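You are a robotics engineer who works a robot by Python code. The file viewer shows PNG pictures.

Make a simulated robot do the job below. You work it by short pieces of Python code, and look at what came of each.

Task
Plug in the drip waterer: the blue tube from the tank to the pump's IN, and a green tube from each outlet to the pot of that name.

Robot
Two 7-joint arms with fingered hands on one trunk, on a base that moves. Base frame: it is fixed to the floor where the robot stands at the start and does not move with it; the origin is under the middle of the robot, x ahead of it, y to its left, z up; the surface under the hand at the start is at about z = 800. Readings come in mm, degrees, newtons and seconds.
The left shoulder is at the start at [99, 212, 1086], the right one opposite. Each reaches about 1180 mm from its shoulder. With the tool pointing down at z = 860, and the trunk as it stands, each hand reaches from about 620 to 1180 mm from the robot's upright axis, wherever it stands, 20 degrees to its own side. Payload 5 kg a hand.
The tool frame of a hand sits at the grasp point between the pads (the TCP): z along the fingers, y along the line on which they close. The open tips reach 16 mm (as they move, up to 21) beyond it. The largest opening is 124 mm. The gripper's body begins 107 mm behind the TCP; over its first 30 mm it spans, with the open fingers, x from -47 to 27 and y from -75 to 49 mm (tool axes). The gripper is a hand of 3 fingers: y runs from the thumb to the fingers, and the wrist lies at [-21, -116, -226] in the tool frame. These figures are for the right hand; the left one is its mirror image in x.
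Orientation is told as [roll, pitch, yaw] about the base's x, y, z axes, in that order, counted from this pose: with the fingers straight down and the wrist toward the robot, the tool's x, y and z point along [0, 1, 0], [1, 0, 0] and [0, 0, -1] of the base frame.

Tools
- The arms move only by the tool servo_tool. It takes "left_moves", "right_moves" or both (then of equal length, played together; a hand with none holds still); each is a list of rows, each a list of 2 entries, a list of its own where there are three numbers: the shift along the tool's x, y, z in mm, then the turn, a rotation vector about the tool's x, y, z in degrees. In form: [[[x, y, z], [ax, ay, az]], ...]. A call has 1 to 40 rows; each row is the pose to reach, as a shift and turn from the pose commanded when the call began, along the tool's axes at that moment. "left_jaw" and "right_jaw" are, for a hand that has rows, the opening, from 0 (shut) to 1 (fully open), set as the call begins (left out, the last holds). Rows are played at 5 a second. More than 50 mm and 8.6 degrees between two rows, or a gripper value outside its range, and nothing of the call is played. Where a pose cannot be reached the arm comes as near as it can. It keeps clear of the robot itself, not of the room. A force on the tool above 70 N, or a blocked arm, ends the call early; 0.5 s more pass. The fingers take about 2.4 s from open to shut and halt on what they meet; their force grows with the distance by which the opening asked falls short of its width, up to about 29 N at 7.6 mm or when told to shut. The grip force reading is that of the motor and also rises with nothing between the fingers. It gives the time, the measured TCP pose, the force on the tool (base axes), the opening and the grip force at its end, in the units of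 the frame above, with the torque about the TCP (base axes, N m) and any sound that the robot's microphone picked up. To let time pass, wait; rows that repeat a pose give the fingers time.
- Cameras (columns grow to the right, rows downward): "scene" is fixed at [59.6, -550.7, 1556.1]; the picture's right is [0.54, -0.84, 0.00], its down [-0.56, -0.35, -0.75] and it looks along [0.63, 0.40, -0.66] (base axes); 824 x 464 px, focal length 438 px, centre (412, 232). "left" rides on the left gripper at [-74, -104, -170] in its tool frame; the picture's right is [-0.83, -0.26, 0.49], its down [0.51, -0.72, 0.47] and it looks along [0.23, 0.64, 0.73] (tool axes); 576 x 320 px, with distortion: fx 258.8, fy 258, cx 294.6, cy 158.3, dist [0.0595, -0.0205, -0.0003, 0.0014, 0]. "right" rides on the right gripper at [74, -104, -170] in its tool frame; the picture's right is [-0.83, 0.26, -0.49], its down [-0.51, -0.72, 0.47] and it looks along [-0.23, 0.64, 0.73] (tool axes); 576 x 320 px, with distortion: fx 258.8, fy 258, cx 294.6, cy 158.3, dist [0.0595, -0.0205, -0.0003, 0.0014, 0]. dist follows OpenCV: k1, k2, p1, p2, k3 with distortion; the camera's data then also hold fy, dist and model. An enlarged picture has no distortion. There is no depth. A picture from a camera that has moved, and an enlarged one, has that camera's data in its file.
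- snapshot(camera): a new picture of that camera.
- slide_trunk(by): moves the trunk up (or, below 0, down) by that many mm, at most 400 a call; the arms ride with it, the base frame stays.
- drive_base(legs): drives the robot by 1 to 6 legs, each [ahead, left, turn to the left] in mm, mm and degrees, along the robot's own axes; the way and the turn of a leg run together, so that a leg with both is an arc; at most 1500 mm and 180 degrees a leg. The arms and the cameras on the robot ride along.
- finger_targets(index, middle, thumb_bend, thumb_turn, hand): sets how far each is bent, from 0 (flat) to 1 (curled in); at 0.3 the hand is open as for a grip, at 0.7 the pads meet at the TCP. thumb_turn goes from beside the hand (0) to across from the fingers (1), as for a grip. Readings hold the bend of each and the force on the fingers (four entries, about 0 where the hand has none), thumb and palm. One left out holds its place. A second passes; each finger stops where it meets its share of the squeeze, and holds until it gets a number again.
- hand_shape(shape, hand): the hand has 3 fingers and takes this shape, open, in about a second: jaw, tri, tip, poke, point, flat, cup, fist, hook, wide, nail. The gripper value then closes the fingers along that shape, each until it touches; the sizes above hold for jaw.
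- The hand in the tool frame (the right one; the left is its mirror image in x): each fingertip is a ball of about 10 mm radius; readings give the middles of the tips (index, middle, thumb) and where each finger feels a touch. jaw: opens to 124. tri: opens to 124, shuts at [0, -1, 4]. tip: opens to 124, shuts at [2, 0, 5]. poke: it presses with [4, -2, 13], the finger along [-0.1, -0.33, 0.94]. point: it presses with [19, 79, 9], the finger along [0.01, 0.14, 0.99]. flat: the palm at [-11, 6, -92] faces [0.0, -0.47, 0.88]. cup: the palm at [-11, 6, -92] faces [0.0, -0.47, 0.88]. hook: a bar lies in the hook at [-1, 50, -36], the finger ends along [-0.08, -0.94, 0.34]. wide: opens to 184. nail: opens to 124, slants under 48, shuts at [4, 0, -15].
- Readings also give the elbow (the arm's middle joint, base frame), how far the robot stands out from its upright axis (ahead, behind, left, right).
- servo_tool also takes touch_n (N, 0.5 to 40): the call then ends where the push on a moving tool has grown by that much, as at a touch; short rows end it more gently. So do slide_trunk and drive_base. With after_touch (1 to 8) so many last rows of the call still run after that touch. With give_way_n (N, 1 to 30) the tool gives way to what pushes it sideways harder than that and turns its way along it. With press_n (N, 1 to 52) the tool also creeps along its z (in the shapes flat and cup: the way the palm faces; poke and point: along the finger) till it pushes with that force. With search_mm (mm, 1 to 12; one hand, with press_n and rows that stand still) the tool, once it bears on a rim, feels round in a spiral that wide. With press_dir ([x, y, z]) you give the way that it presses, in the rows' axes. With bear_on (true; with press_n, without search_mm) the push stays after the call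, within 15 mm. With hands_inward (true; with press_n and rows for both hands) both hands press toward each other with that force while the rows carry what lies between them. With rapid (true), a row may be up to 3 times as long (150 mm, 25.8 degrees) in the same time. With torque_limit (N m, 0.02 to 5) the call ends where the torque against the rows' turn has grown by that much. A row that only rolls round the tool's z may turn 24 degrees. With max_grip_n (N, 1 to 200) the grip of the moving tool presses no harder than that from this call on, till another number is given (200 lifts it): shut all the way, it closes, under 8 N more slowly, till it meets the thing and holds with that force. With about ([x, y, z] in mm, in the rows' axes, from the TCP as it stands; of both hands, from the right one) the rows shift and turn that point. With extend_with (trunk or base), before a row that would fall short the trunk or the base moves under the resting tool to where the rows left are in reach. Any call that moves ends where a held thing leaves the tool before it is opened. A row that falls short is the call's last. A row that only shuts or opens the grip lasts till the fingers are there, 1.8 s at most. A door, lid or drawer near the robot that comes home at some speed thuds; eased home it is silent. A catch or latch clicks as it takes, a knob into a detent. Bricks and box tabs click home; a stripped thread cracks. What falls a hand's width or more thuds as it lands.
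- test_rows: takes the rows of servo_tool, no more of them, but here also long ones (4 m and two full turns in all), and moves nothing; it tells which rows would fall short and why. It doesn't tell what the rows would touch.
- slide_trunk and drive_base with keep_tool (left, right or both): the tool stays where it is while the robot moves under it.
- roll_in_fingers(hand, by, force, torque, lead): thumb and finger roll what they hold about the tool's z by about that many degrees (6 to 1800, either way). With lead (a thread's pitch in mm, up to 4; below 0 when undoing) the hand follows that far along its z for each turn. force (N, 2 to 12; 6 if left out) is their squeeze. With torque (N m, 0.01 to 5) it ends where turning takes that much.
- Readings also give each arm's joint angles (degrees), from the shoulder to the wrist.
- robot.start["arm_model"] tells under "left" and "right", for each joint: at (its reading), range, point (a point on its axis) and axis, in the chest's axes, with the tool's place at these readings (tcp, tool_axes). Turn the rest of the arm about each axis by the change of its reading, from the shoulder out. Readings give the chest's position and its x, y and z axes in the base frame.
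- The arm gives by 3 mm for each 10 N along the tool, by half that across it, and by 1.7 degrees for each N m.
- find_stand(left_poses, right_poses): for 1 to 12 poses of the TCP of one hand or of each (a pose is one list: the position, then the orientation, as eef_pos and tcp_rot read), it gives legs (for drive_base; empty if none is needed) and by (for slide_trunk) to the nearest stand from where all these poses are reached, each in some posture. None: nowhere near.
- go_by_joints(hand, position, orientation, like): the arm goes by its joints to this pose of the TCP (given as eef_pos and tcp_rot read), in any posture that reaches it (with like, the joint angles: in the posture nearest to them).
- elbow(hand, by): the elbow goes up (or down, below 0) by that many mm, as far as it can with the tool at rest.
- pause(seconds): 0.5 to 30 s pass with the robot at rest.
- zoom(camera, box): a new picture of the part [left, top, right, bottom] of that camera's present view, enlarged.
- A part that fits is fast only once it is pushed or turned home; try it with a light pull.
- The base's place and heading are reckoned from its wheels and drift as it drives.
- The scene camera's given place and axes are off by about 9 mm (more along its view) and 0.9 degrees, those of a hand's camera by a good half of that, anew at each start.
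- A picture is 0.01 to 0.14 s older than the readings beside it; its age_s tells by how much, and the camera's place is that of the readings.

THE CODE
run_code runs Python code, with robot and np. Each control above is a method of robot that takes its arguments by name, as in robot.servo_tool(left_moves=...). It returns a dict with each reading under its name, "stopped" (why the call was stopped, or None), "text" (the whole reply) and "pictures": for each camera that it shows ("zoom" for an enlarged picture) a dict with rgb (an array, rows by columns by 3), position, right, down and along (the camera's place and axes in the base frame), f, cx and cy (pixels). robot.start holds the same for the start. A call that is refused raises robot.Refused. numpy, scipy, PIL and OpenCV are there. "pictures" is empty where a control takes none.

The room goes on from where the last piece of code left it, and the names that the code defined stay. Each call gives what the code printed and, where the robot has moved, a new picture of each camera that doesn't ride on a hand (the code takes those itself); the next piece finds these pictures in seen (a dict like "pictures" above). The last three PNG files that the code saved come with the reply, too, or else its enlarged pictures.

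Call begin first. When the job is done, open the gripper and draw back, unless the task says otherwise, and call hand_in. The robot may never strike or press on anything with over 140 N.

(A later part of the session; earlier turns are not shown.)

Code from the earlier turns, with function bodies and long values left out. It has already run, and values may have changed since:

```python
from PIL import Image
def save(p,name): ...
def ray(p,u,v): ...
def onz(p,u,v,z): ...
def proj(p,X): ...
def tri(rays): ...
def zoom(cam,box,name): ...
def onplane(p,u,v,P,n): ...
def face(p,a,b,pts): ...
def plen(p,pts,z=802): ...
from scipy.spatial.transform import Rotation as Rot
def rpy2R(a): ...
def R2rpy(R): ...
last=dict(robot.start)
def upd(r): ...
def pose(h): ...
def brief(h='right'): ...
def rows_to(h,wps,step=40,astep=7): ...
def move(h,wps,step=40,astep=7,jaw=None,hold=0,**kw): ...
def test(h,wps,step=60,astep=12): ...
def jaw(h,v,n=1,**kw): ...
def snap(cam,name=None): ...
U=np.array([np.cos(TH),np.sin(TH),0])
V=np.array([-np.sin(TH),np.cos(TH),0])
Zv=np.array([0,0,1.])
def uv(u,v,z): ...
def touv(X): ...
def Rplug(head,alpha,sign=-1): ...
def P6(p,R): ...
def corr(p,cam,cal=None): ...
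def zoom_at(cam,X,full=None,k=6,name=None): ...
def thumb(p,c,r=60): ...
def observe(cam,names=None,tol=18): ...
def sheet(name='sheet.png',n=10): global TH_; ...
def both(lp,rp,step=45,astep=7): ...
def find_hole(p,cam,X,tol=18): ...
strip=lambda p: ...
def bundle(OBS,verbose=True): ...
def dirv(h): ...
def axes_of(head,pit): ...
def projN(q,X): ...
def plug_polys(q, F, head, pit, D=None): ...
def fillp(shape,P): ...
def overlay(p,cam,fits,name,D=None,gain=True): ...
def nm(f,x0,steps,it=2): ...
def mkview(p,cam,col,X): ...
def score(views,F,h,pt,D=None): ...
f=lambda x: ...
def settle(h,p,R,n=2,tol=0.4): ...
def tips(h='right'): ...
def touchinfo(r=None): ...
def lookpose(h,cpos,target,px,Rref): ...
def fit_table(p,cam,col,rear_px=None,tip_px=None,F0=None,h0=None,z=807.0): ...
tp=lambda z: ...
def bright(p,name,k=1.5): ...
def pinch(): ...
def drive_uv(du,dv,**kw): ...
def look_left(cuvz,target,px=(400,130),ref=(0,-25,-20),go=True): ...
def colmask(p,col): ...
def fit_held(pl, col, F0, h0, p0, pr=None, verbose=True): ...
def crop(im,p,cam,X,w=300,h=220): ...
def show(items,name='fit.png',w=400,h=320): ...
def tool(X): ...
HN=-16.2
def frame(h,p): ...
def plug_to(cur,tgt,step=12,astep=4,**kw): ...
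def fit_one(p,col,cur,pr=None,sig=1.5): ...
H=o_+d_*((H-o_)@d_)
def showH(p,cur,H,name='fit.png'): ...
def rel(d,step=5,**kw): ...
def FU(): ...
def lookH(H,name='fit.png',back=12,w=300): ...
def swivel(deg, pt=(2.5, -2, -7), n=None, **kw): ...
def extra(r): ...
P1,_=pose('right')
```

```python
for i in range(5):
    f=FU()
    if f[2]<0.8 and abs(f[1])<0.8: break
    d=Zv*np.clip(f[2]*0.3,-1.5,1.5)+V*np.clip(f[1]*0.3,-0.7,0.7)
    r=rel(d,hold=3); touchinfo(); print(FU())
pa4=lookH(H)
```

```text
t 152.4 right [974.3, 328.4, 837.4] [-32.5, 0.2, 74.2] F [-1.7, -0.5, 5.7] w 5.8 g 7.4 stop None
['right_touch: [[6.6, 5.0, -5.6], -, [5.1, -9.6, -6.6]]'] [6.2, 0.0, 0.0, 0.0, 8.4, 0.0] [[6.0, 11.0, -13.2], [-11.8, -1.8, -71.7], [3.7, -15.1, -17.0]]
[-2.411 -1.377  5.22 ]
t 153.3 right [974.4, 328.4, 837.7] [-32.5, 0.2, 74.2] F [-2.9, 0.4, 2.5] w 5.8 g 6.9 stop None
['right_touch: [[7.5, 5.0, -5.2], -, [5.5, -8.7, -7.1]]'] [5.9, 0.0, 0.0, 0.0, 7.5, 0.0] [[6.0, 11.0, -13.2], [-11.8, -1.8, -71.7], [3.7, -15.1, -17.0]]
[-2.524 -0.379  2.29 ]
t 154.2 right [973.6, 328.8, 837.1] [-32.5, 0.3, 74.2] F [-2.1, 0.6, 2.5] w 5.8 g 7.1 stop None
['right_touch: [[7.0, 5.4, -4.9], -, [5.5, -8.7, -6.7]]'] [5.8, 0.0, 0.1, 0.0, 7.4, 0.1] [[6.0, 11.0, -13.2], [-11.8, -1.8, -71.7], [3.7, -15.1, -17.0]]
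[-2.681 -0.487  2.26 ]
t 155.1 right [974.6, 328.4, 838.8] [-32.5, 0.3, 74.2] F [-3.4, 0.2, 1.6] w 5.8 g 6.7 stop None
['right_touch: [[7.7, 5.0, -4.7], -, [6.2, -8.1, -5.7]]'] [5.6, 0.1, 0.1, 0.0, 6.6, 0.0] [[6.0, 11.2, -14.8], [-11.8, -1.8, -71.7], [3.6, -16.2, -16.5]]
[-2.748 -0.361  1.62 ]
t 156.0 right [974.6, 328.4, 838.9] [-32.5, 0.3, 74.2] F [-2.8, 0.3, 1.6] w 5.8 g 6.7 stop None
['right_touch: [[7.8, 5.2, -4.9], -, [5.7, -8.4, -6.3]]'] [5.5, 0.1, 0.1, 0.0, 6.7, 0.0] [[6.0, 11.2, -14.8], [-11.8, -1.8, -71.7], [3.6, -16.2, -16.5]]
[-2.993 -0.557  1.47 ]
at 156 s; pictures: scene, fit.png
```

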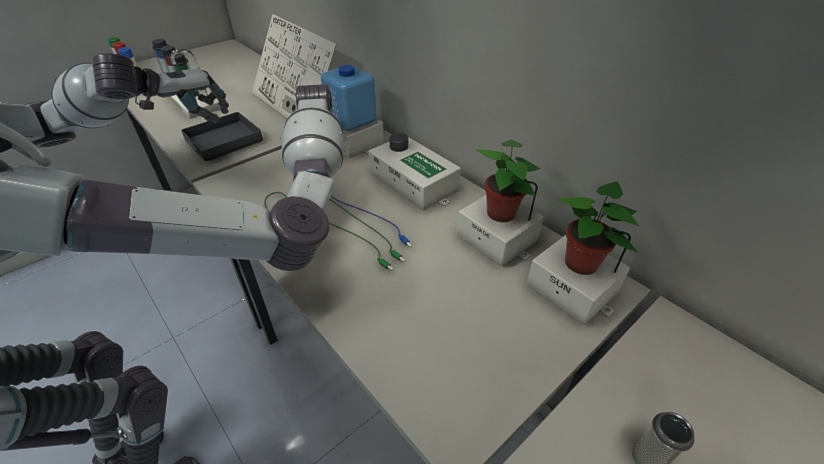

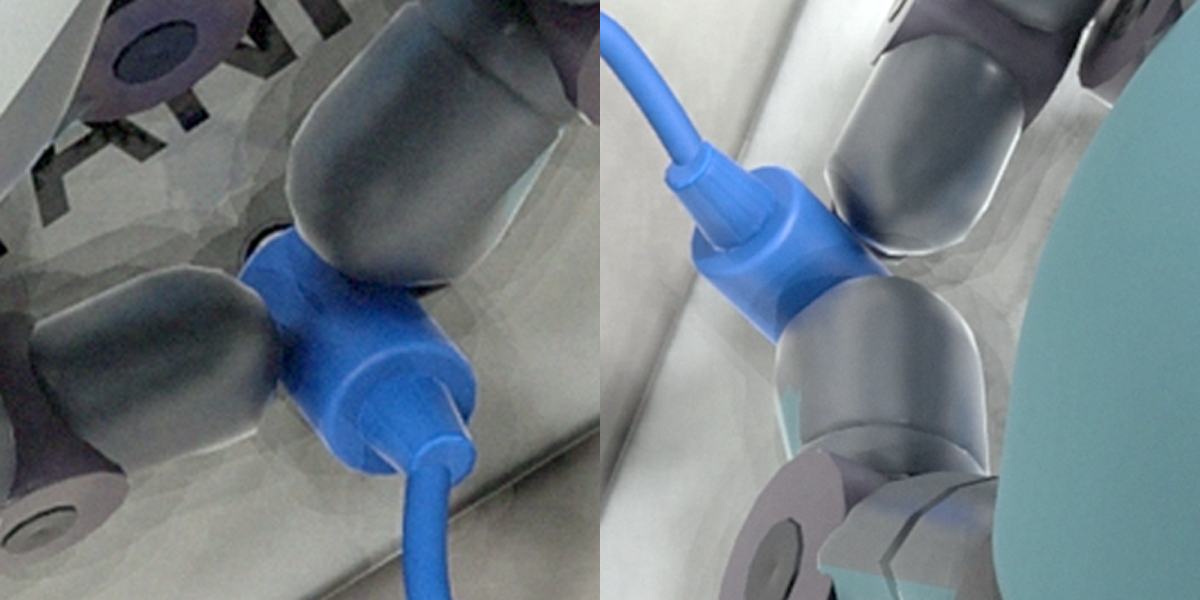

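```python
r=rel(U*1.5+Zv*0.3,step=0.5,hold=3); touchinfo(); print(FU())
pa4=lookH(H,'fit0.png')
r=jaw('right',0.17,6); touchinfo(); print(FU()); extra(r)
pa4=lookH(H)
```

```text
t 157.5 right [976.3, 326.0, 840.9] [-32.5, 0.2, 74.2] F [-1.5, 2.2, 1.6] w 5.1 g 7.3 stop None
['right_touch: [[7.3, 4.5, -6.5], -, [7.2, -9.6, -5.8]]'] [7.1, 0.1, 0.0, 0.1, 4.9, 0.1] [[6.0, 11.2, -14.8], [-11.8, -1.8, -71.7], [3.1, -16.1, -16.0]]
[-2.786  1.919  2.32 ]
t 159.9 right [977.1, 327.0, 839.1] [-32.7, 0.2, 74.3] F [-0.5, 0.8, -0.8] w 22.0 g 0.0 stop None
[] [0.0, 0.0, 0.1, 0.0, 0.0, 0.0] [[5.7, 21.1, -15.1], [-13.5, -3.7, -57.1], [2.4, -22.0, -16.4]]
[-0.909  0.548  0.42 ]
[]
at 160 s; pictures: scene, fit0.png, fit.png
```

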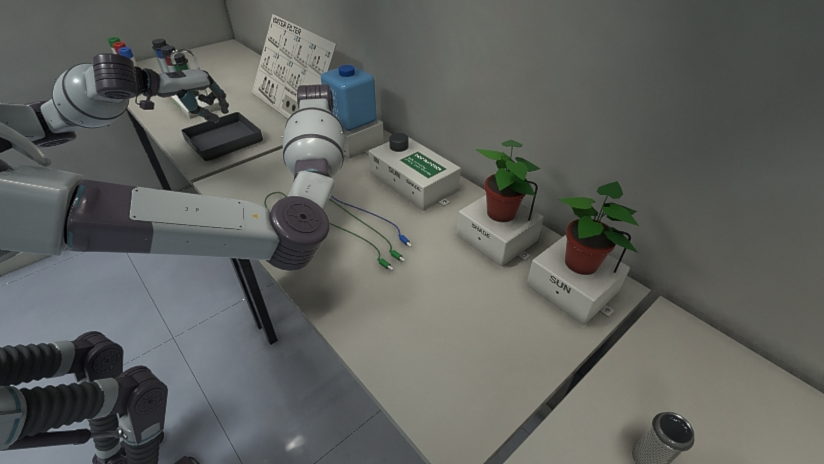

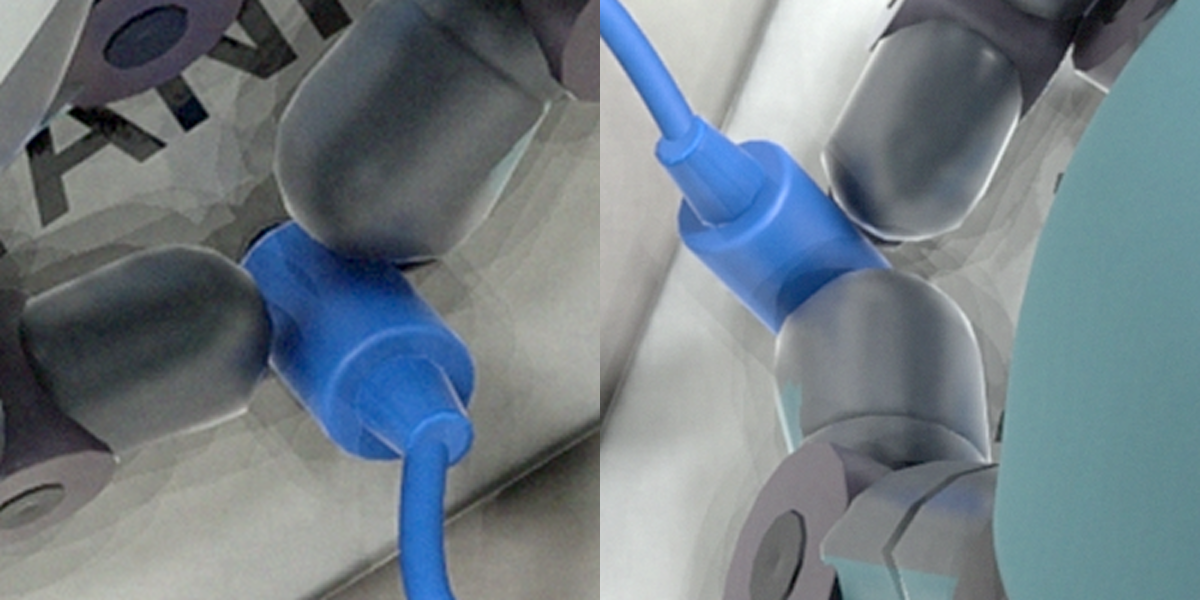

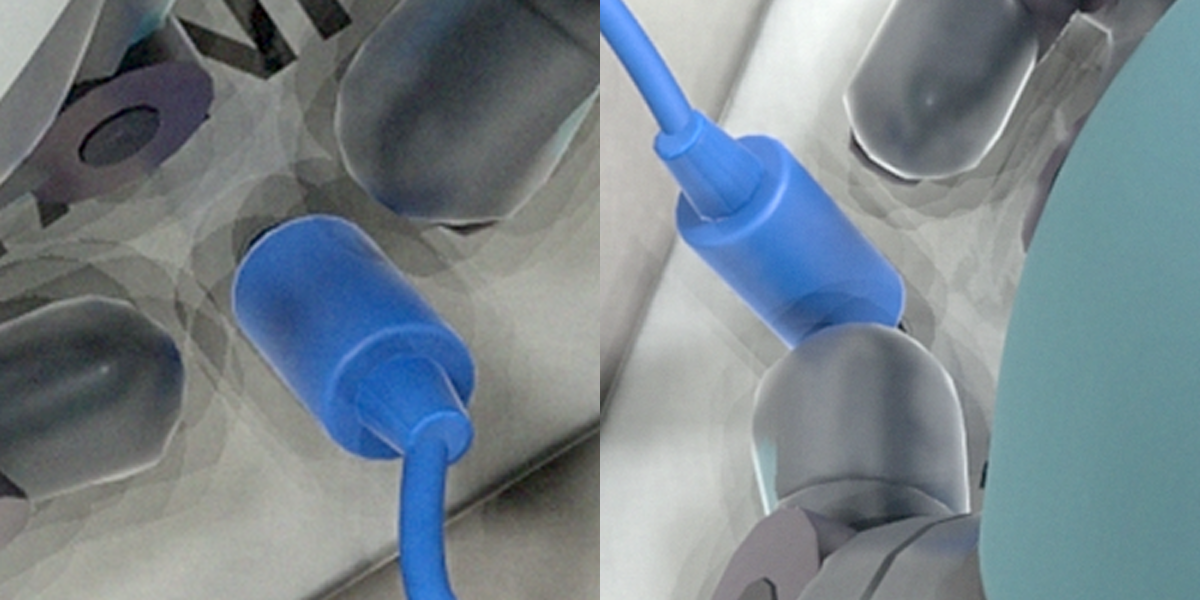

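```python
P,R=pose('right'); A=P+R@np.array([7.2,-2.5,-5.3]); print('axis pt',touv(A))
pr=zoom_at('right',A,k=3)
def fit_socketed(pr,col,Fg,cam='right'):
    vs=[mkview(pr,cam,col,Fg)]
    x,s=nm(lambda x:score(vs,Fg+U*x[0]+V*x[1],HN+x[2],x[3])+0.1*(x[2]**2+x[3]**2),[0,0,0,0],[3,3,3,3],3)
    F=Fg+U*x[0]+V*x[1]; print('F uv',touv(F),x,s); return F,HN+x[2],x[3]
cur=fit_socketed(pr,'b',A+U*9)
vs=[mkview(pa4,'left','b',H)]
x,s=nm(lambda x:score(vs,H+U*x[0]+V*x[1],HN+x[2],x[3])+0.1*(x[2]**2+x[3]**2),[-6,0,0,0],[3,2,3,3],3); print('left: gap',x,s)
show([(pr,'right',cur),(pa4,'left',(H+U*x[0]+V*x[1],HN+x[2],x[3]))])
```

```text
axis pt [838.173 584.042 839.679]
F uv [840.18  582.027 839.679] [-6.993 -2.016  2.205  3.284] -406.9767851202929
left: gap [-8.137 -1.617  1.776  4.537] -399.5952652705615
at 160 s; pictures: fit.png
```

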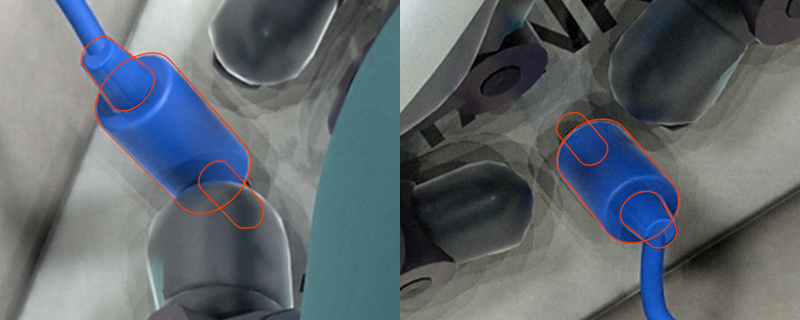

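```python
Fs=uv(843.7,584.2,837.6)
P,R=pose('right')
move('right',[(P-R[:,2]*45,None)],step=15)
upd(robot.hand_shape(shape='tip',hand='right')); jaw('right',0.22,3); touchinfo()
T=np.array(last['right_fingertips']); TP=np.array([1.2,-0.2,4.8])
Rg=Rplug(HN,25); G=Fs-U*15-Zv*1.2
move('right',[(G-Rg@TP-Rg[:,2]*15,Rg)],step=10)
r=move('right',[(G-Rg@TP,Rg)],step=3,touch_n=3); touchinfo(); print(np.array([touv(t) for t in tips()]))
def pinch(): 
    P,R=pose('right'); return P+R@(np.array([2,-2,-8.]) if last['right_shape']=='nail' else np.array([1,0,5.]))
pa4=lookH(H,w=360)
```

```text
t 161.0 right [951.1, 333.1, 876.6] [-32.7, 0.2, 74.3] F [0.1, -0.1, -0.1] w 22.0 g 0.0 stop None
t 164.5 right [951.3, 333.2, 876.2] [-32.3, 0.3, 74.3] F [0.1, -0.2, -0.5] w 29.1 g 0.0 stop None
[] [0.0, 0.0, 0.0, 0.0, 0.0, 0.1] [[1.9, 22.4, 5.3], [-13.5, -3.7, -57.1], [-0.6, -24.2, 3.2]]
t 165.5 right [954.4, 331.8, 854.4] [-25.3, -0.1, 74.1] F [-0.8, 0.1, -0.4] w 29.1 g 0.0 stop None
t 166.9 right [957.3, 330.2, 841.8] [-25.0, 0.1, 73.6] F [-0.2, 0.7, 0.5] w 29.1 g 0.0 stop None
[] [0.1, 0.0, 0.0, 0.0, 0.1, 0.1] [[1.9, 22.4, 5.3], [-13.5, -3.7, -57.1], [-0.6, -24.2, 3.2]]
[[827.762 606.555 836.155]
 [815.257 580.609 899.262]
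 [828.978 559.956 839.196]]
at 167 s; pictures: scene, fit.png
```

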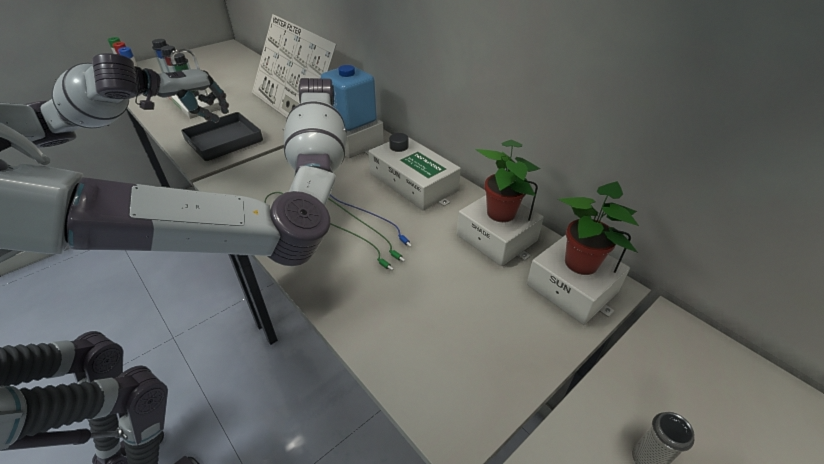

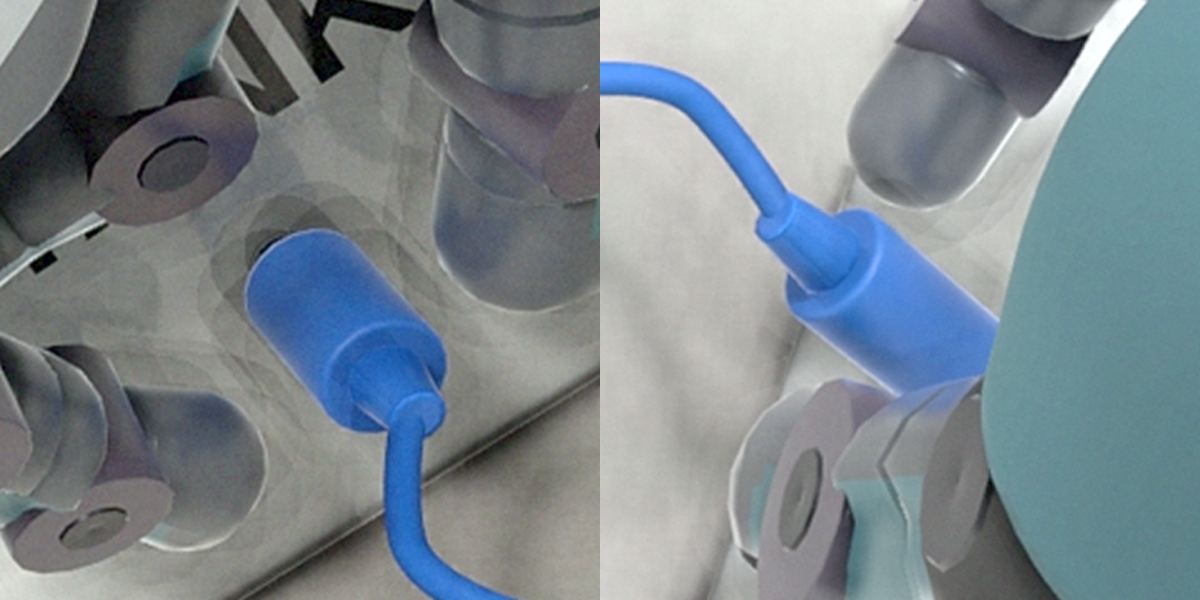

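```python
rel(-Zv*1.2)
r=jaw('right',0.0,8,max_grip_n=6); touchinfo(); print(FU())
pa4=lookH(H,w=360)
```

```text
t 167.2 right [956.3, 330.5, 841.7] [-25.0, 0.1, 73.6] F [0.5, 0.5, 0.1] w 29.1 g 0.0 stop None
t 169.8 right [956.4, 330.3, 841.7] [-25.0, 0.1, 73.6] F [0.4, -0.4, -0.3] w 13.7 g 5.9 stop None
['right_touch: [[2.1, 6.5, 3.9], -, [0.2, -8.4, 3.1]]'] [3.9, 0.0, 0.1, 0.0, 4.5, 0.0] [[3.3, 14.6, 6.0], [-13.0, -3.3, -71.3], [-0.5, -15.9, 2.9]]
[ 0.015 -0.339 -0.06 ]
at 170 s; pictures: scene, fit.png
```

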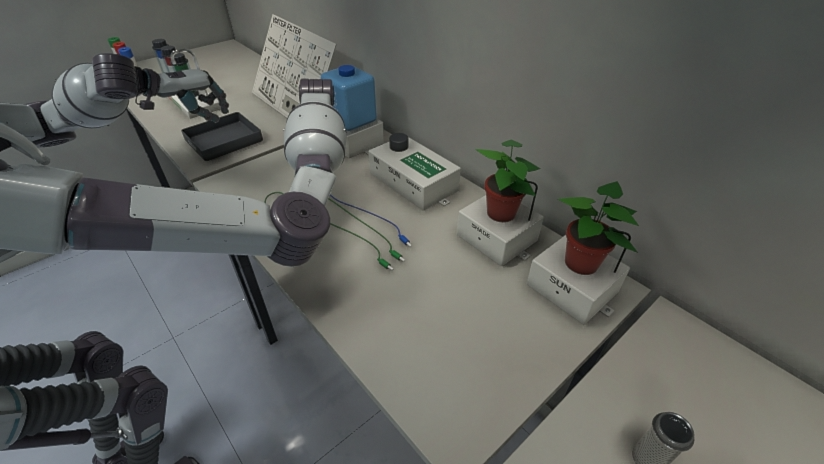

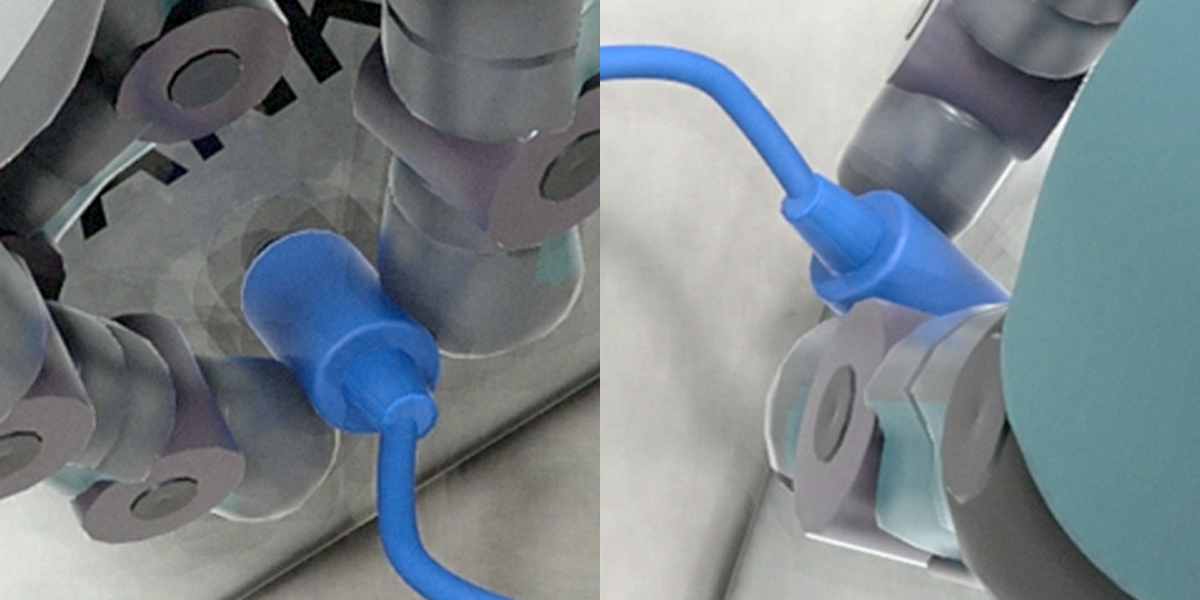

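```python
r=jaw('right',0.0,6,max_grip_n=30); touchinfo(); print(FU())
def push_steps(n,stepu=1.5,fmax=16):
    P1,_=pose('right'); tot=0
    for i in range(n):
        f=FU(); lat=V*np.clip(f[1]*0.2,-0.6,0.6)*(abs(f[1])>0.8)+Zv*np.clip(f[2]*0.2,-0.6,0.6)*(abs(f[2])>0.8)
        P,R=pose('right'); rows=rows_to('right',[(P+U*stepu+lat,None)],0.8); rows+=[rows[-1]]*3
        r=upd(robot.servo_tool(right_moves=rows)); tot+=stepu
        ex=[l for l in r['text'].split('\n') if not l.startswith(('left','right','chest','trunk','robot x','stands','clock'))]
        tl=[l for l in r['text'].split('\n') if l.startswith('right_touch')]
        print('cmd %.1f'%tot,'moved',touv(pose('right')[0]-P1).round(1),'F',FU().round(1),'w',last['right_width'],'g',last['right_gripper_force'],tl,ex)
        if FU()[0]<-fmax or r['stopped']: break
push_steps(7)
pa4=lookH(H,w=360)
```

```text
t 171.1 right [956.5, 330.1, 841.6] [-25.0, 0.1, 73.5] F [0.5, -1.8, 0.5] w 11.6 g 28.4 stop None
['right_touch: [[2.0, 7.6, 3.3], -, [-0.1, -6.8, 2.1]]'] [25.8, 0.0, 0.1, 0.0, 26.6, 0.1] [[1.9, 12.9, 4.8], [-13.3, -2.7, -70.8], [0.4, -15.0, 3.1]]
[ 0.743 -0.982  0.15 ]
cmd 1.5 moved [ 1.4 -0.  -0.4] F [-3.  -1.6 -0.2] w 11.6 g 28.8 ['right_touch: [[2.2, 7.1, 3.5], -, [1.5, -7.1, 1.9]]'] []
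cmd 3.0 moved [2.6 1.1 0. ] F [-5.3 -1.8 -0.1] w 11.9 g 28.9 ['right_touch: [[1.9, 6.8, 3.3], -, [0.7, -6.4, 2.0]]'] []
cmd 4.5 moved [ 2.8  0.7 -0.3] F [-6.1 -0.7  0.2] w 11.9 g 29.1 ['right_touch: [[2.5, 7.2, 3.3], -, [1.1, -6.7, 1.5]]'] []
cmd 6.0 moved [ 2.8  1.  -0.8] F [-8.1 -1.4  0.3] w 11.9 g 29.3 ['right_touch: [[2.5, 6.9, 3.3], -, [1.3, -6.9, 1.3]]'] []
cmd 7.5 moved [ 3.4  0.8 -0.7] F [-9.4 -0.6 -0.3] w 11.9 g 29.0 ['right_touch: [[2.0, 7.1, 2.8], -, [0.9, -6.3, 1.4]]'] []
cmd 9.0 moved [ 5.4 -0.3 -0.5] F [-11.9  -0.3  -0. ] w 12.0 g 29.1 ['right_touch: [[2.0, 7.1, 3.5], -, [0.9, -6.8, 2.0]]'] []
cmd 10.5 moved [6.9 0.3 1.2] F [-8.8  0.3  0.2] w 12.2 g 28.9 ['right_touch: [[1.7, 7.5, 2.3], -, [1.2, -7.2, 2.0]]'] ['heard: snap']
at 179 s; pictures: scene, fit.png
```

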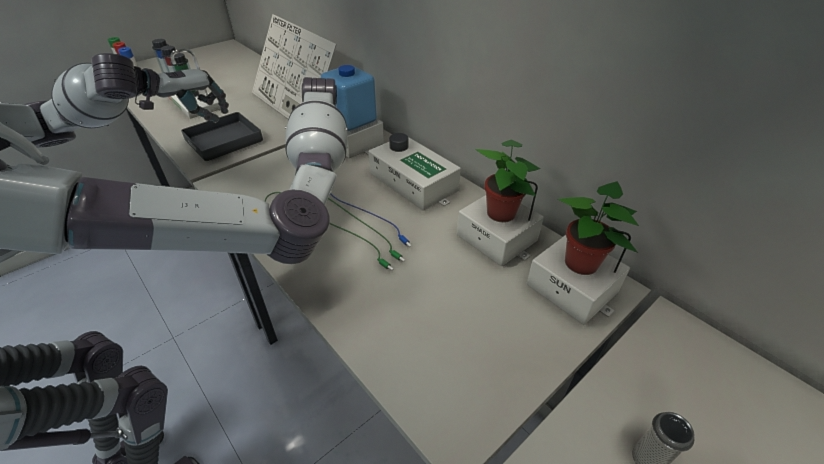

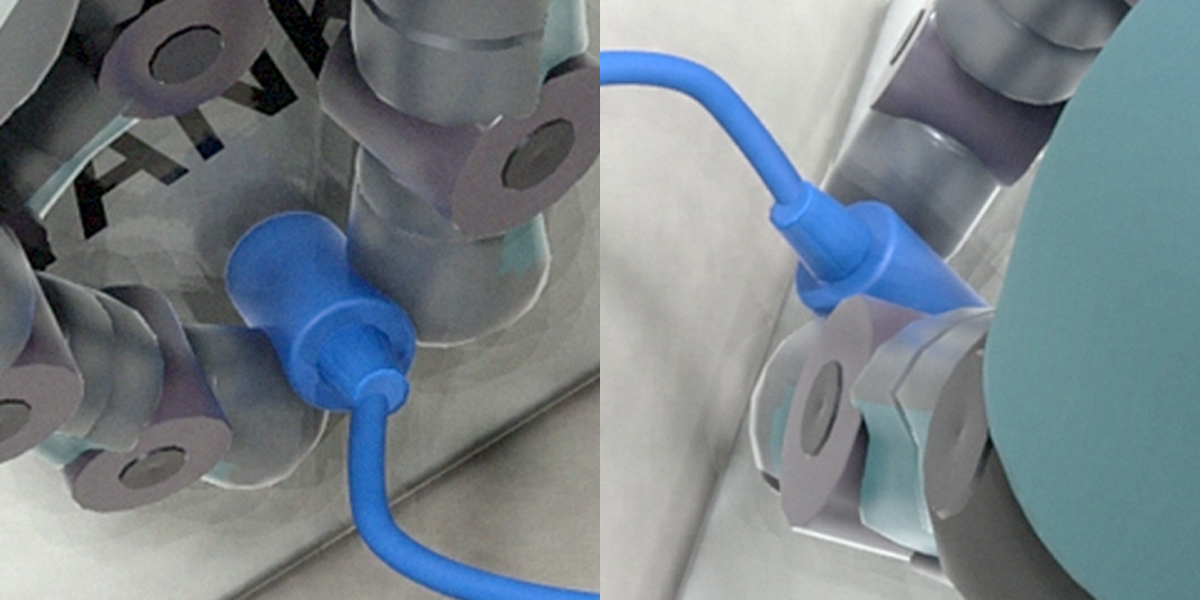

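```python
push_steps(3,1.2,fmax=14)
def pull_test():
    P1,_=pose('right')
    for i in range(12):
        f=FU()
        if f[0]>3.5: break
        d=np.clip((4.5-f[0])*0.3,0.8,2.5)
        P,R=pose('right'); rows=rows_to('right',[(P-U*d,None)],1.0); rows+=[rows[-1]]*3
        r=upd(robot.servo_tool(right_moves=rows)); print('pull moved',touv(pose('right')[0]-P1).round(1),'F',FU().round(1)); 
        if 'heard' in r['text']: extra(r)
    rel(U*1.2,hold=2); print(FU())
pull_test()
r=jaw('right',0.25,6); extra(r)
pa4=lookH(H,w=360)
vs=[mkview(pa4,'left','b',H)]
x,s=nm(lambda x:score(vs,H+U*x[0]+V*x[1],HN,0),[-1,0],[3,2],3); print('left: gap',x,s)
```

```text
cmd 1.2 moved [ 0.9 -0.3 -0.4] F [-10.   -1.5   0.8] w 11.5 g 28.9 ['right_touch: [[2.3, 6.5, 2.7], -, [0.9, -7.3, 1.9]]'] []
cmd 2.4 moved [ 1.4 -0.   0.1] F [-13.1  -2.   -0.2] w 11.5 g 29.4 ['right_touch: [[1.9, 6.8, 2.8], -, [0.9, -6.9, 2.4]]'] []
cmd 3.6 moved [ 2.4  0.4 -0.6] F [-15.5  -1.4   0.4] w 11.5 g 29.0 ['right_touch: [[2.6, 7.0, 3.1], -, [1.1, -6.4, 2.0]]'] []
pull moved [-0.5 -0.6  0.5] F [-8.9  0.5  0.3]
pull moved [-0.9 -0.8  0.4] F [-3.8  0.6  1.1]
pull moved [-2.1 -0.8 -0.4] F [-0.9  1.8  0.8]
pull moved [-2.5 -1.1 -0.5] F [ 3.1  1.4 -0. ]
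pull moved [-1.5 -1.6  0.1] F [3.2 1.3 0.6]
pull moved [-1.7 -1.9  0. ] F [6.3 1.4 0.4]
t 189.6 right [963.5, 326.9, 842.0] [-25.1, 0.1, 73.4] F [4.4, 0.0, 1.0] w 10.8 g 29.3 stop None
[3.497 0.724 0.79 ]
t 192.0 right [960.8, 327.5, 840.5] [-25.1, 0.0, 73.6] F [0.0, 0.8, 0.4] w 30.8 g 0.0 stop None
[]
left: gap [-1.97  -1.503] -374.3352261616721
at 192 s; pictures: scene, fit.png
```

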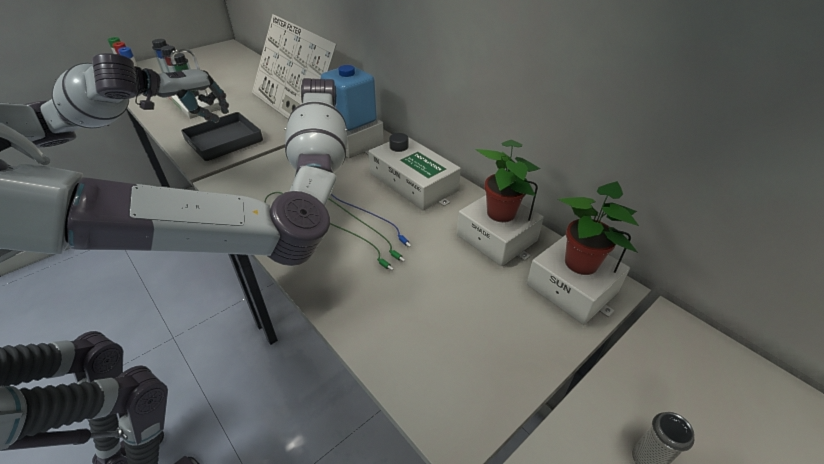

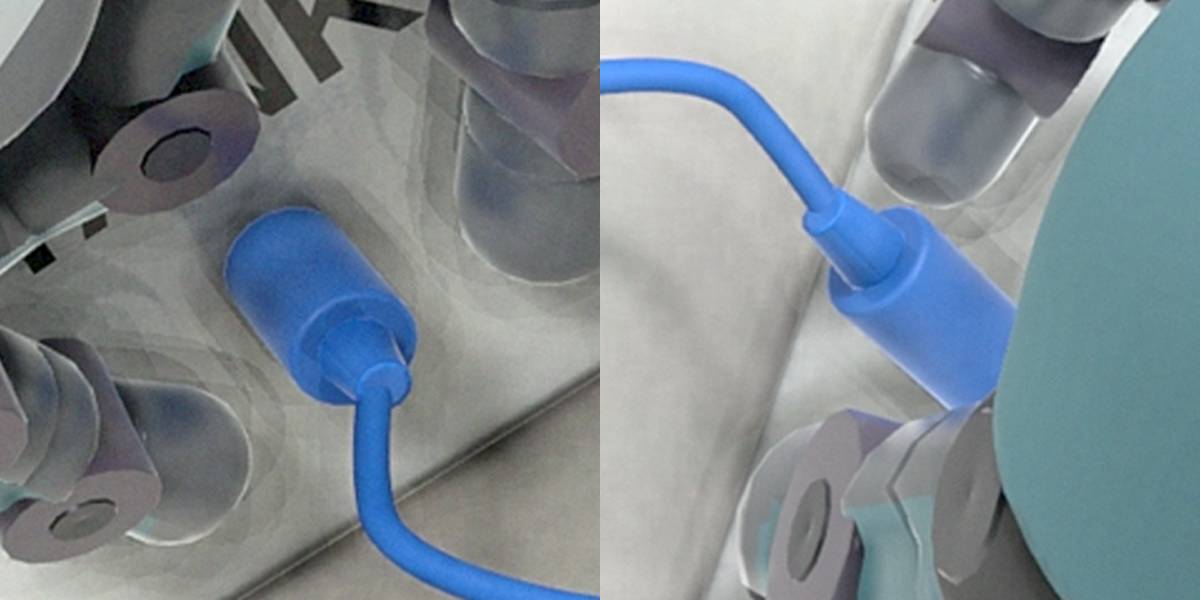

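```python
P,R=pose('right')
move('right',[(P-R[:,2]*50,None),(uv(720,540,960),Rplug(-50,20))],step=20,astep=5)
S=snap('scene'); 
r=drive_uv(0,-200)
S=seen['scene'] if False else snap('scene'); save(S,'s.png')
move('right',[(uv(720,60,900),Rplug(-105,15))],step=35,astep=6)
b=snap('right'); bright(b,'r.png');
```

```text
t 194.5 right [841.6, 316.5, 959.4] [-20.0, -0.2, 40.1] F [-0.2, 0.4, 0.3] w 30.9 g 0.1 stop None
base [-72.506 261.036] 0.0 None
t 199.6 right [708.0, -144.0, 900.7] [-15.1, 0.2, -15.0] F [0.6, 1.0, 0.2] w 30.9 g 0.1 stop None
at 200 s; pictures: scene, s.png, r.png
```

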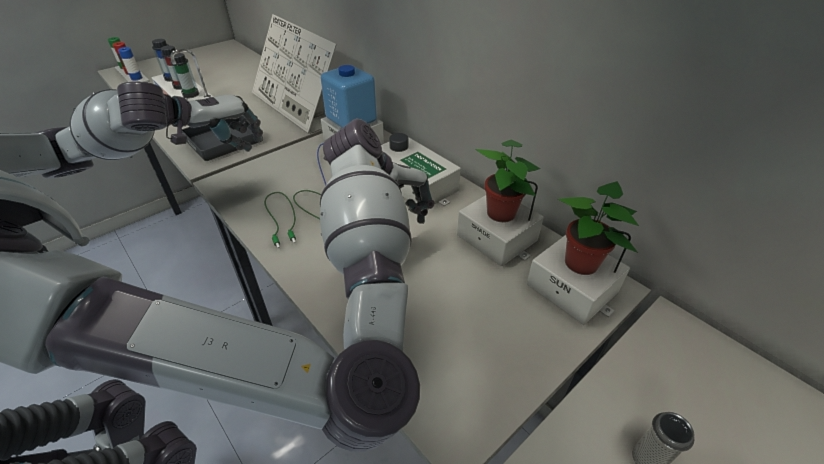

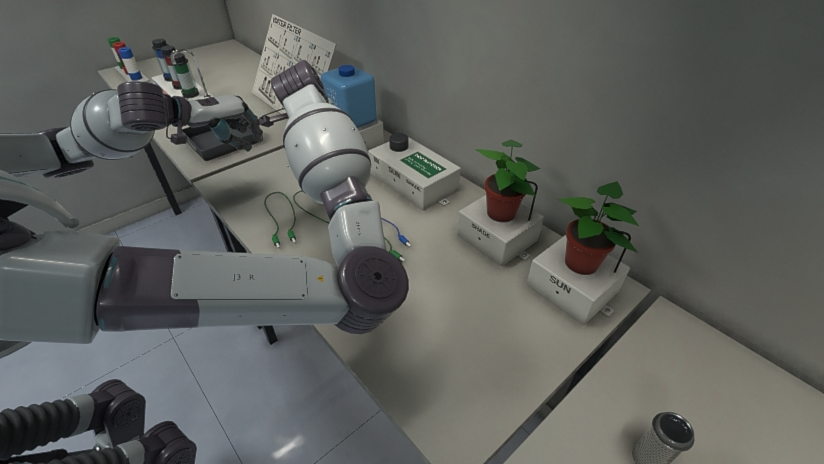

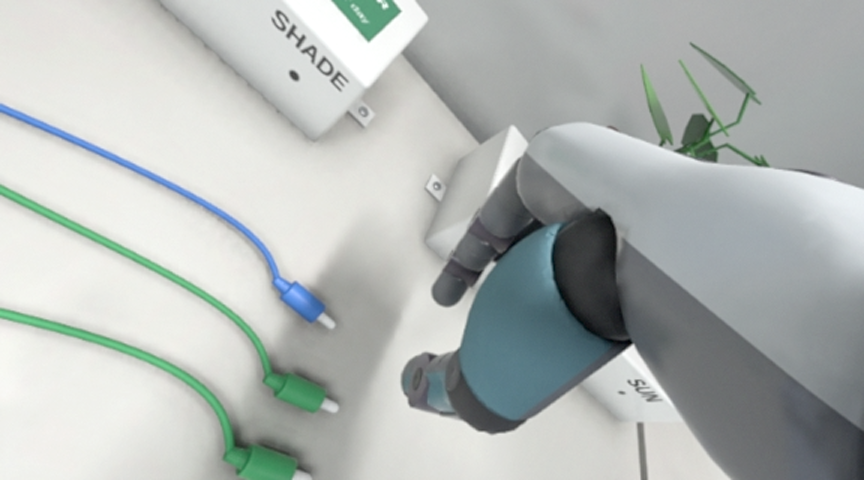

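```python
def locate(b,col,rear,tip,k=4,cam='right',sc=1.5):
    q=corr(b,cam); A,B=onz(q,rear[0]/sc,rear[1]/sc,807),onz(q,tip[0]/sc,tip[1]/sc,807)
    pz=zoom_at(cam,(A+B)/2,b,k=k); h0=np.degrees(np.arctan2(*(B-A)[[1,0]]))
    F,h,s=fit_table(pz,cam,col,F0=(A+B)/2+dirv(h0)*11,h0=h0); print('F uv',touv(F),'head %.1f score %.0f'%(h,s)); return F,h,pz
Fb,hb,p1=locate(b,'b',(277,281),(333,326))
Fg2,hg2,p2=locate(b,'g',(268,379),(338,408))
show([(p1,'right',(Fb,hb,0)),(p2,'right',(Fg2,hg2,0))])
G=Fb-dirv(hb)*16; Rg=Rplug(hb,0)
for s in [14,0,-26,-36]: print(s,Rg.T@(Fg2+dirv(hg2)*s-G))
```

```text
F uv [730.571  91.243 807.   ] head -111.1 score -521
F uv [685.521  63.287 807.   ] head -101.1 score -559
14 [-61.473 -40.083   0.   ]
0 [-47.685 -42.51    0.   ]
-26 [-22.079 -47.018   0.   ]
-36 [-12.231 -48.752   0.   ]
at 200 s; pictures: fit.png
```

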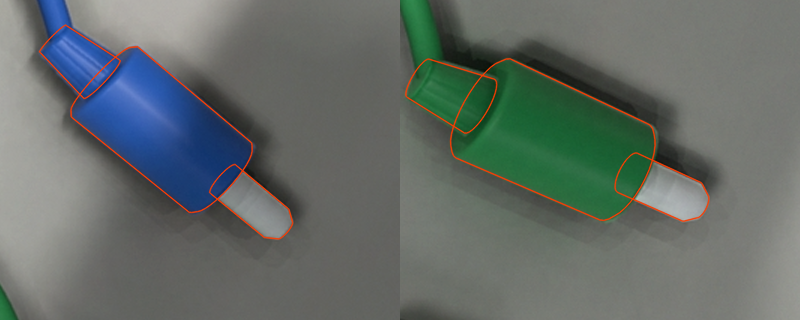

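```python
NP=np.array([4.4,0,-16.6])
def nail_approach(F,h,col,alpha=22,back=16.5,op=0.21):
    if last['right_shape']!='nail': upd(robot.hand_shape(shape='nail',hand='right'))
    jaw('right',op,3,max_grip_n=200)
    Rg=Rplug(h,alpha); G=F-dirv(h)*back
    tp=lambda G,z,Rg:np.array([G[0],G[1],z])-Rg@NP
    move('right',[(tp(G+dirv(h)*20,875,Rg),Rg),(tp(G+dirv(h)*20,845,Rg),Rg)],step=25,astep=6,hold=1)
    pz=zoom_at('right',G,k=3); F,h,s=fit_table(pz,'right',col,F0=F,h0=h); print('F uv',touv(F),'head %.1f score %.0f'%(h,s))
    Rg=Rplug(h,alpha); G=F-dirv(h)*back
    move('right',[(tp(G,835,Rg),Rg),(tp(G,820,Rg),Rg)],step=10)
    r=rel(-Zv*14,step=1.5,touch_n=2.5); touchinfo(); print(np.array([touv(t) for t in tips()]))
    p2=zoom_at('right',G,k=3); show([(pz,'right',(F,h,0)),(p2,'right',(F,h,0))],w=560,h=440)
    return F,h
Fb,hb=nail_approach(Fb,hb,'b')
```

```text
t 203.2 right [707.6, -144.3, 900.8] [-15.2, 0.2, -14.9] F [0.3, 0.1, -0.5] w 26.2 g 0.0 stop None
t 204.7 right [721.9, -128.2, 832.0] [-21.7, -0.3, -21.3] F [-0.7, -0.1, 0.4] w 25.1 g 0.1 stop None
F uv [728.532  92.822 807.   ] head -111.8 score -506
t 206.1 right [728.6, -108.5, 805.0] [-22.1, 0.1, -21.8] F [0.0, -0.7, -0.2] w 25.1 g 0.0 stop None
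t 208.1 right [728.1, -108.8, 799.4] [-22.0, 0.0, -21.8] F [-0.5, -0.7, 1.7] w 25.4 g 0.0 stop stopped in row 7 (right hand): the force on the tool changed by as much as was asked; the commanded pose now lies on the row's line, as far along as the tool got
['right_touch: [[9.6, 16.9, -3.9], -, -]'] [0.8, 0.2, 0.0, 0.0, 0.0, 0.0] [[4.6, 23.2, -14.0], [-13.1, -4.0, -56.7], [2.9, -23.4, -16.3]]
[[753.561 105.854 810.657]
 [726.451 108.094 856.879]
 [707.114 109.69  813.427]]
at 208 s; pictures: scene, fit.png
```

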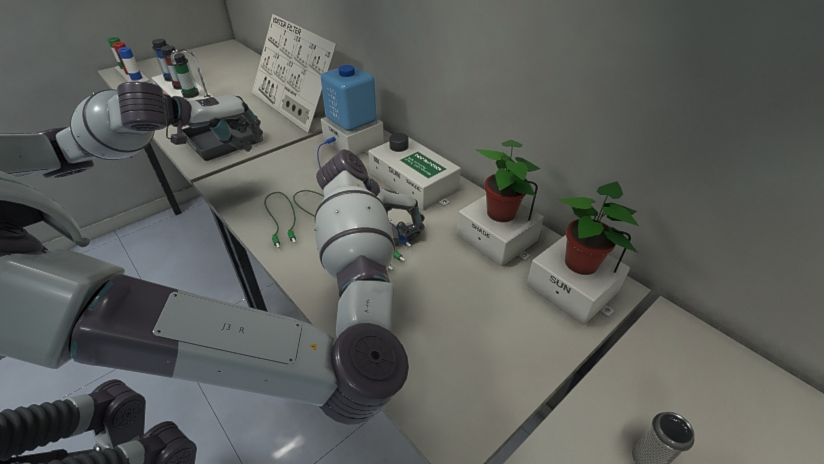

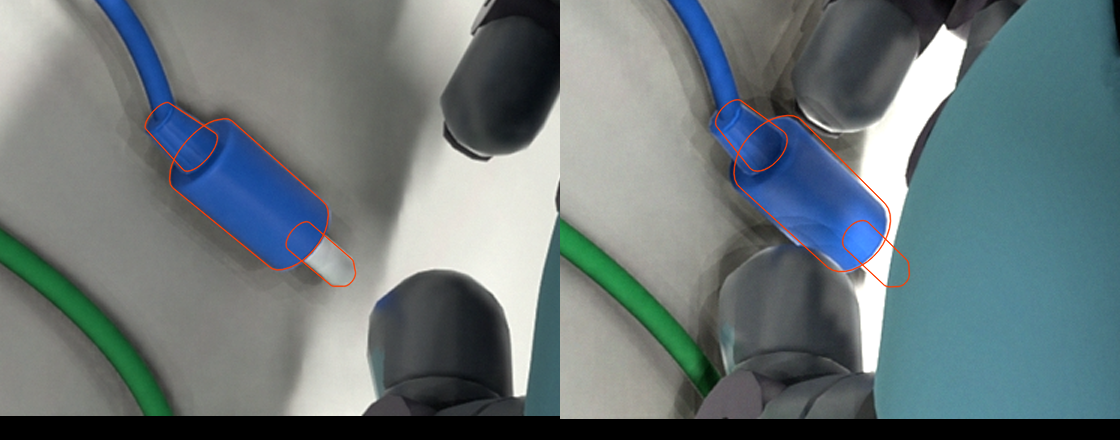

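```python
def lookR(name='fit.png',k=3):
    p2=zoom_at('right',pinch(),k=k); im2=crop(bright(p2,None),p2,'right',pinch(),480,400); Image.fromarray(im2).save(name); return p2
def nail_close(op=0.21):
    p0,Ra=pose('right'); dn=(Ra.T@-Zv).tolist()
    r=jaw('right',op,4,press_n=3,press_dir=dn); touchinfo()
    r=jaw('right',0.0,8,press_n=3,press_dir=dn,max_grip_n=5); touchinfo()
    r=rel(Zv*8,step=8,hold=3); touchinfo()
    for g in [10,20]:
        r=jaw('right',0.0,6,max_grip_n=g); touchinfo()
    lookR()
nail_close()
```

```text
t 209.0 right [728.0, -108.4, 797.7] [-22.0, -0.1, -21.9] F [-0.5, 0.4, 3.0] w 27.0 g 0.0 stop None
['right_touch: [[8.9, 17.8, -5.0], -, -]'] [3.0, 0.0, 0.0, 0.1, 0.1, 0.0] [[4.6, 22.4, -15.0], [-13.1, -4.0, -56.7], [2.9, -23.4, -16.3]]
t 211.8 right [728.2, -108.3, 798.2] [-21.9, -0.1, -21.9] F [0.4, -1.0, 2.9] w 9.0 g 5.2 stop None
['right_touch: [[6.0, 5.8, -9.3], -, [5.0, -9.2, -13.1]]'] [7.1, 0.0, 0.0, 0.0, 4.0, 0.1] [[5.8, 13.0, -15.0], [-13.6, -3.5, -68.5], [3.7, -17.2, -16.4]]
t 213.0 right [729.0, -108.6, 806.4] [-22.0, 0.0, -21.8] F [0.9, -0.1, -0.4] w 7.8 g 2.5 stop None
['right_touch: [[4.8, 5.0, -11.4], -, [3.8, -9.1, -12.5]]'] [3.0, 0.1, 0.0, 0.0, 2.7, 0.1] [[5.8, 12.8, -14.1], [-13.3, -4.1, -65.1], [2.6, -16.5, -15.9]]
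t 214.2 right [729.0, -108.7, 806.2] [-22.0, 0.0, -21.8] F [0.2, -0.5, 0.1] w 8.3 g 4.0 stop None
['right_touch: [[4.7, 5.4, -10.9], -, [4.5, -9.6, -13.8]]'] [4.5, 0.1, 0.0, 0.0, 4.1, 0.1] [[6.0, 12.2, -14.9], [-12.8, -3.7, -66.1], [2.6, -16.5, -15.9]]
t 215.5 right [729.0, -108.7, 806.2] [-22.0, 0.0, -21.8] F [0.4, 0.6, 0.2] w 7.5 g 9.1 stop None
['right_touch: [[3.1, 4.6, -10.0], -, [1.7, -9.4, -10.0]]'] [8.6, 0.0, 0.0, 0.1, 8.2, 0.1] [[5.7, 13.3, -13.8], [-11.6, -2.6, -69.9], [2.6, -16.5, -15.9]]
at 216 s; pictures: scene, fit.png
```

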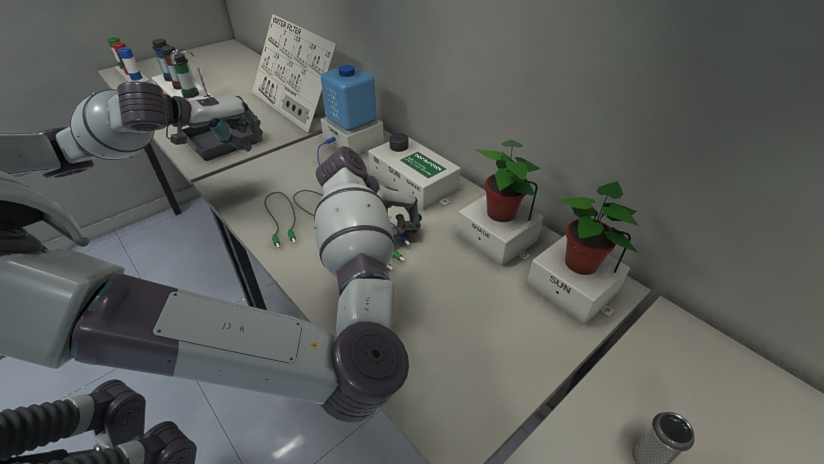

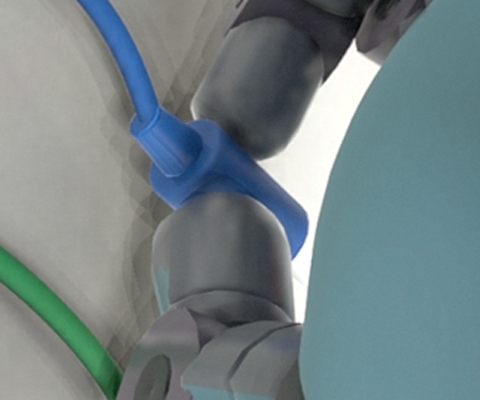

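```python
look_left((440,580,1150),uv(820,360,845),px=(400,140),ref=(0,-23,-48))
P,R=pose('right')
W=[(P+Zv*40,None),(uv(765,200,900),Rplug(-65,22)),(uv(775,345,890),Rplug(HN,20)),(uv(772,352,850),Rplug(HN,20))]
t=test('right',W+[(uv(845,360,830),Rplug(HN,20))])
if 'every row' in t['text']:
    r=move('right',W,step=16,astep=4); touchinfo(r)
    a=snap('left'); bright(a,'l.png'); pa1=zoom_at('left',pinch()+U*25,a,k=5); bright(pa1,'z1.png')
```

```text
left tcp uv [ 622.142  590.848 1039.035] [  5.572 -22.286 -42.75 ]
t 217.0 left [761.7, 392.7, 1039.4] [5.5, -22.3, -42.8] F [-0.1, 0.5, -0.1] w 11.1 g 0.0 stop None
every row is in reach
right fingertips at the last pose, as now bent (base frame): [[904.0, 125.0, 841.0], [898.0, 111.0, 900.0], [898.0, 96.0, 844.0]]
t 223.6 right [839.8, 122.4, 849.7] [-19.8, -0.2, 73.6] F [-0.2, 0.2, 0.1] w 7.2 g 9.0 stop None
['right_touch: [[2.4, 4.7, -9.5], -, [2.8, -8.4, -10.0]]'] [8.7, 0.0, 0.1, 0.1, 8.5, 0.1] [[6.3, 12.6, -13.4], [-12.6, -3.2, -71.2], [2.6, -16.5, -15.9]]
at 224 s; pictures: scene, l.png, z1.png
```

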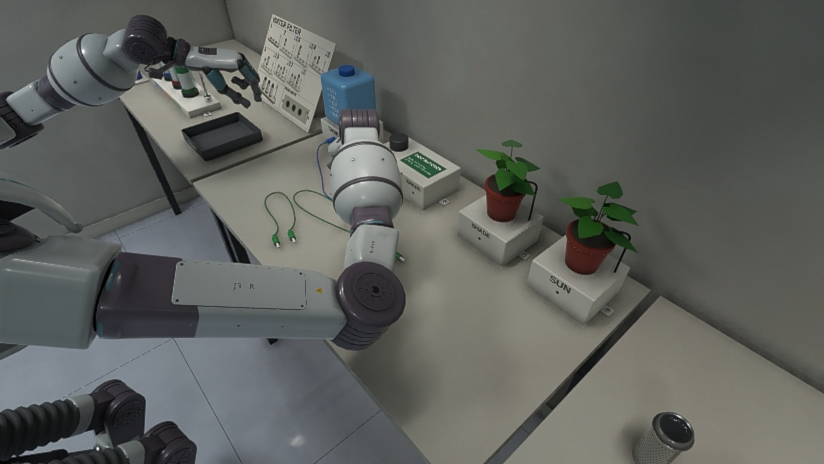

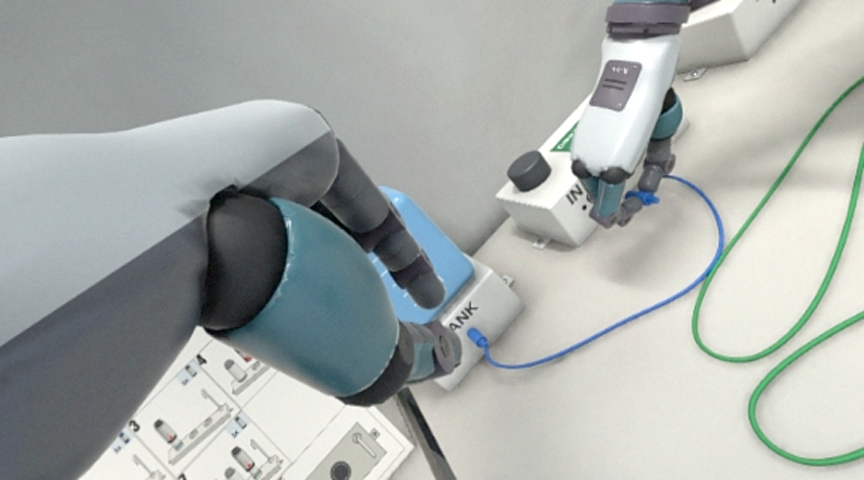

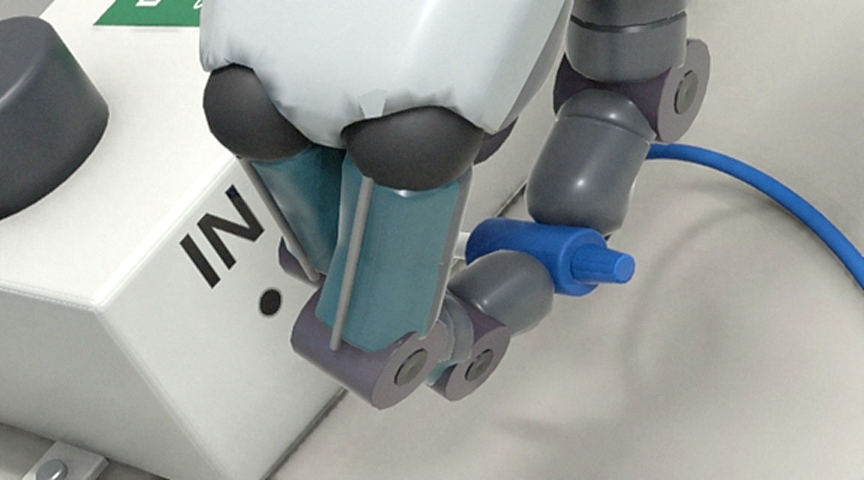

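```python
b=snap('right'); bright(b,'r.png')
tg=pinch()+U*25
if look_left((400,368,1090),tg):
    a=snap('left'); bright(a,'l.png'); pa2=zoom_at('left',tg,a,k=6); bright(pa2,'z1.png')
```

```text
left tcp uv [559.006 464.749 985.294] [  5.403 -24.61  -14.023]
t 225.1 left [666.0, 292.6, 984.0] [5.6, -24.8, -14.0] F [-0.3, -0.1, -0.9] w 11.1 g 0.1 stop None
at 225 s; pictures: scene, r.png, l.png, z1.png
```

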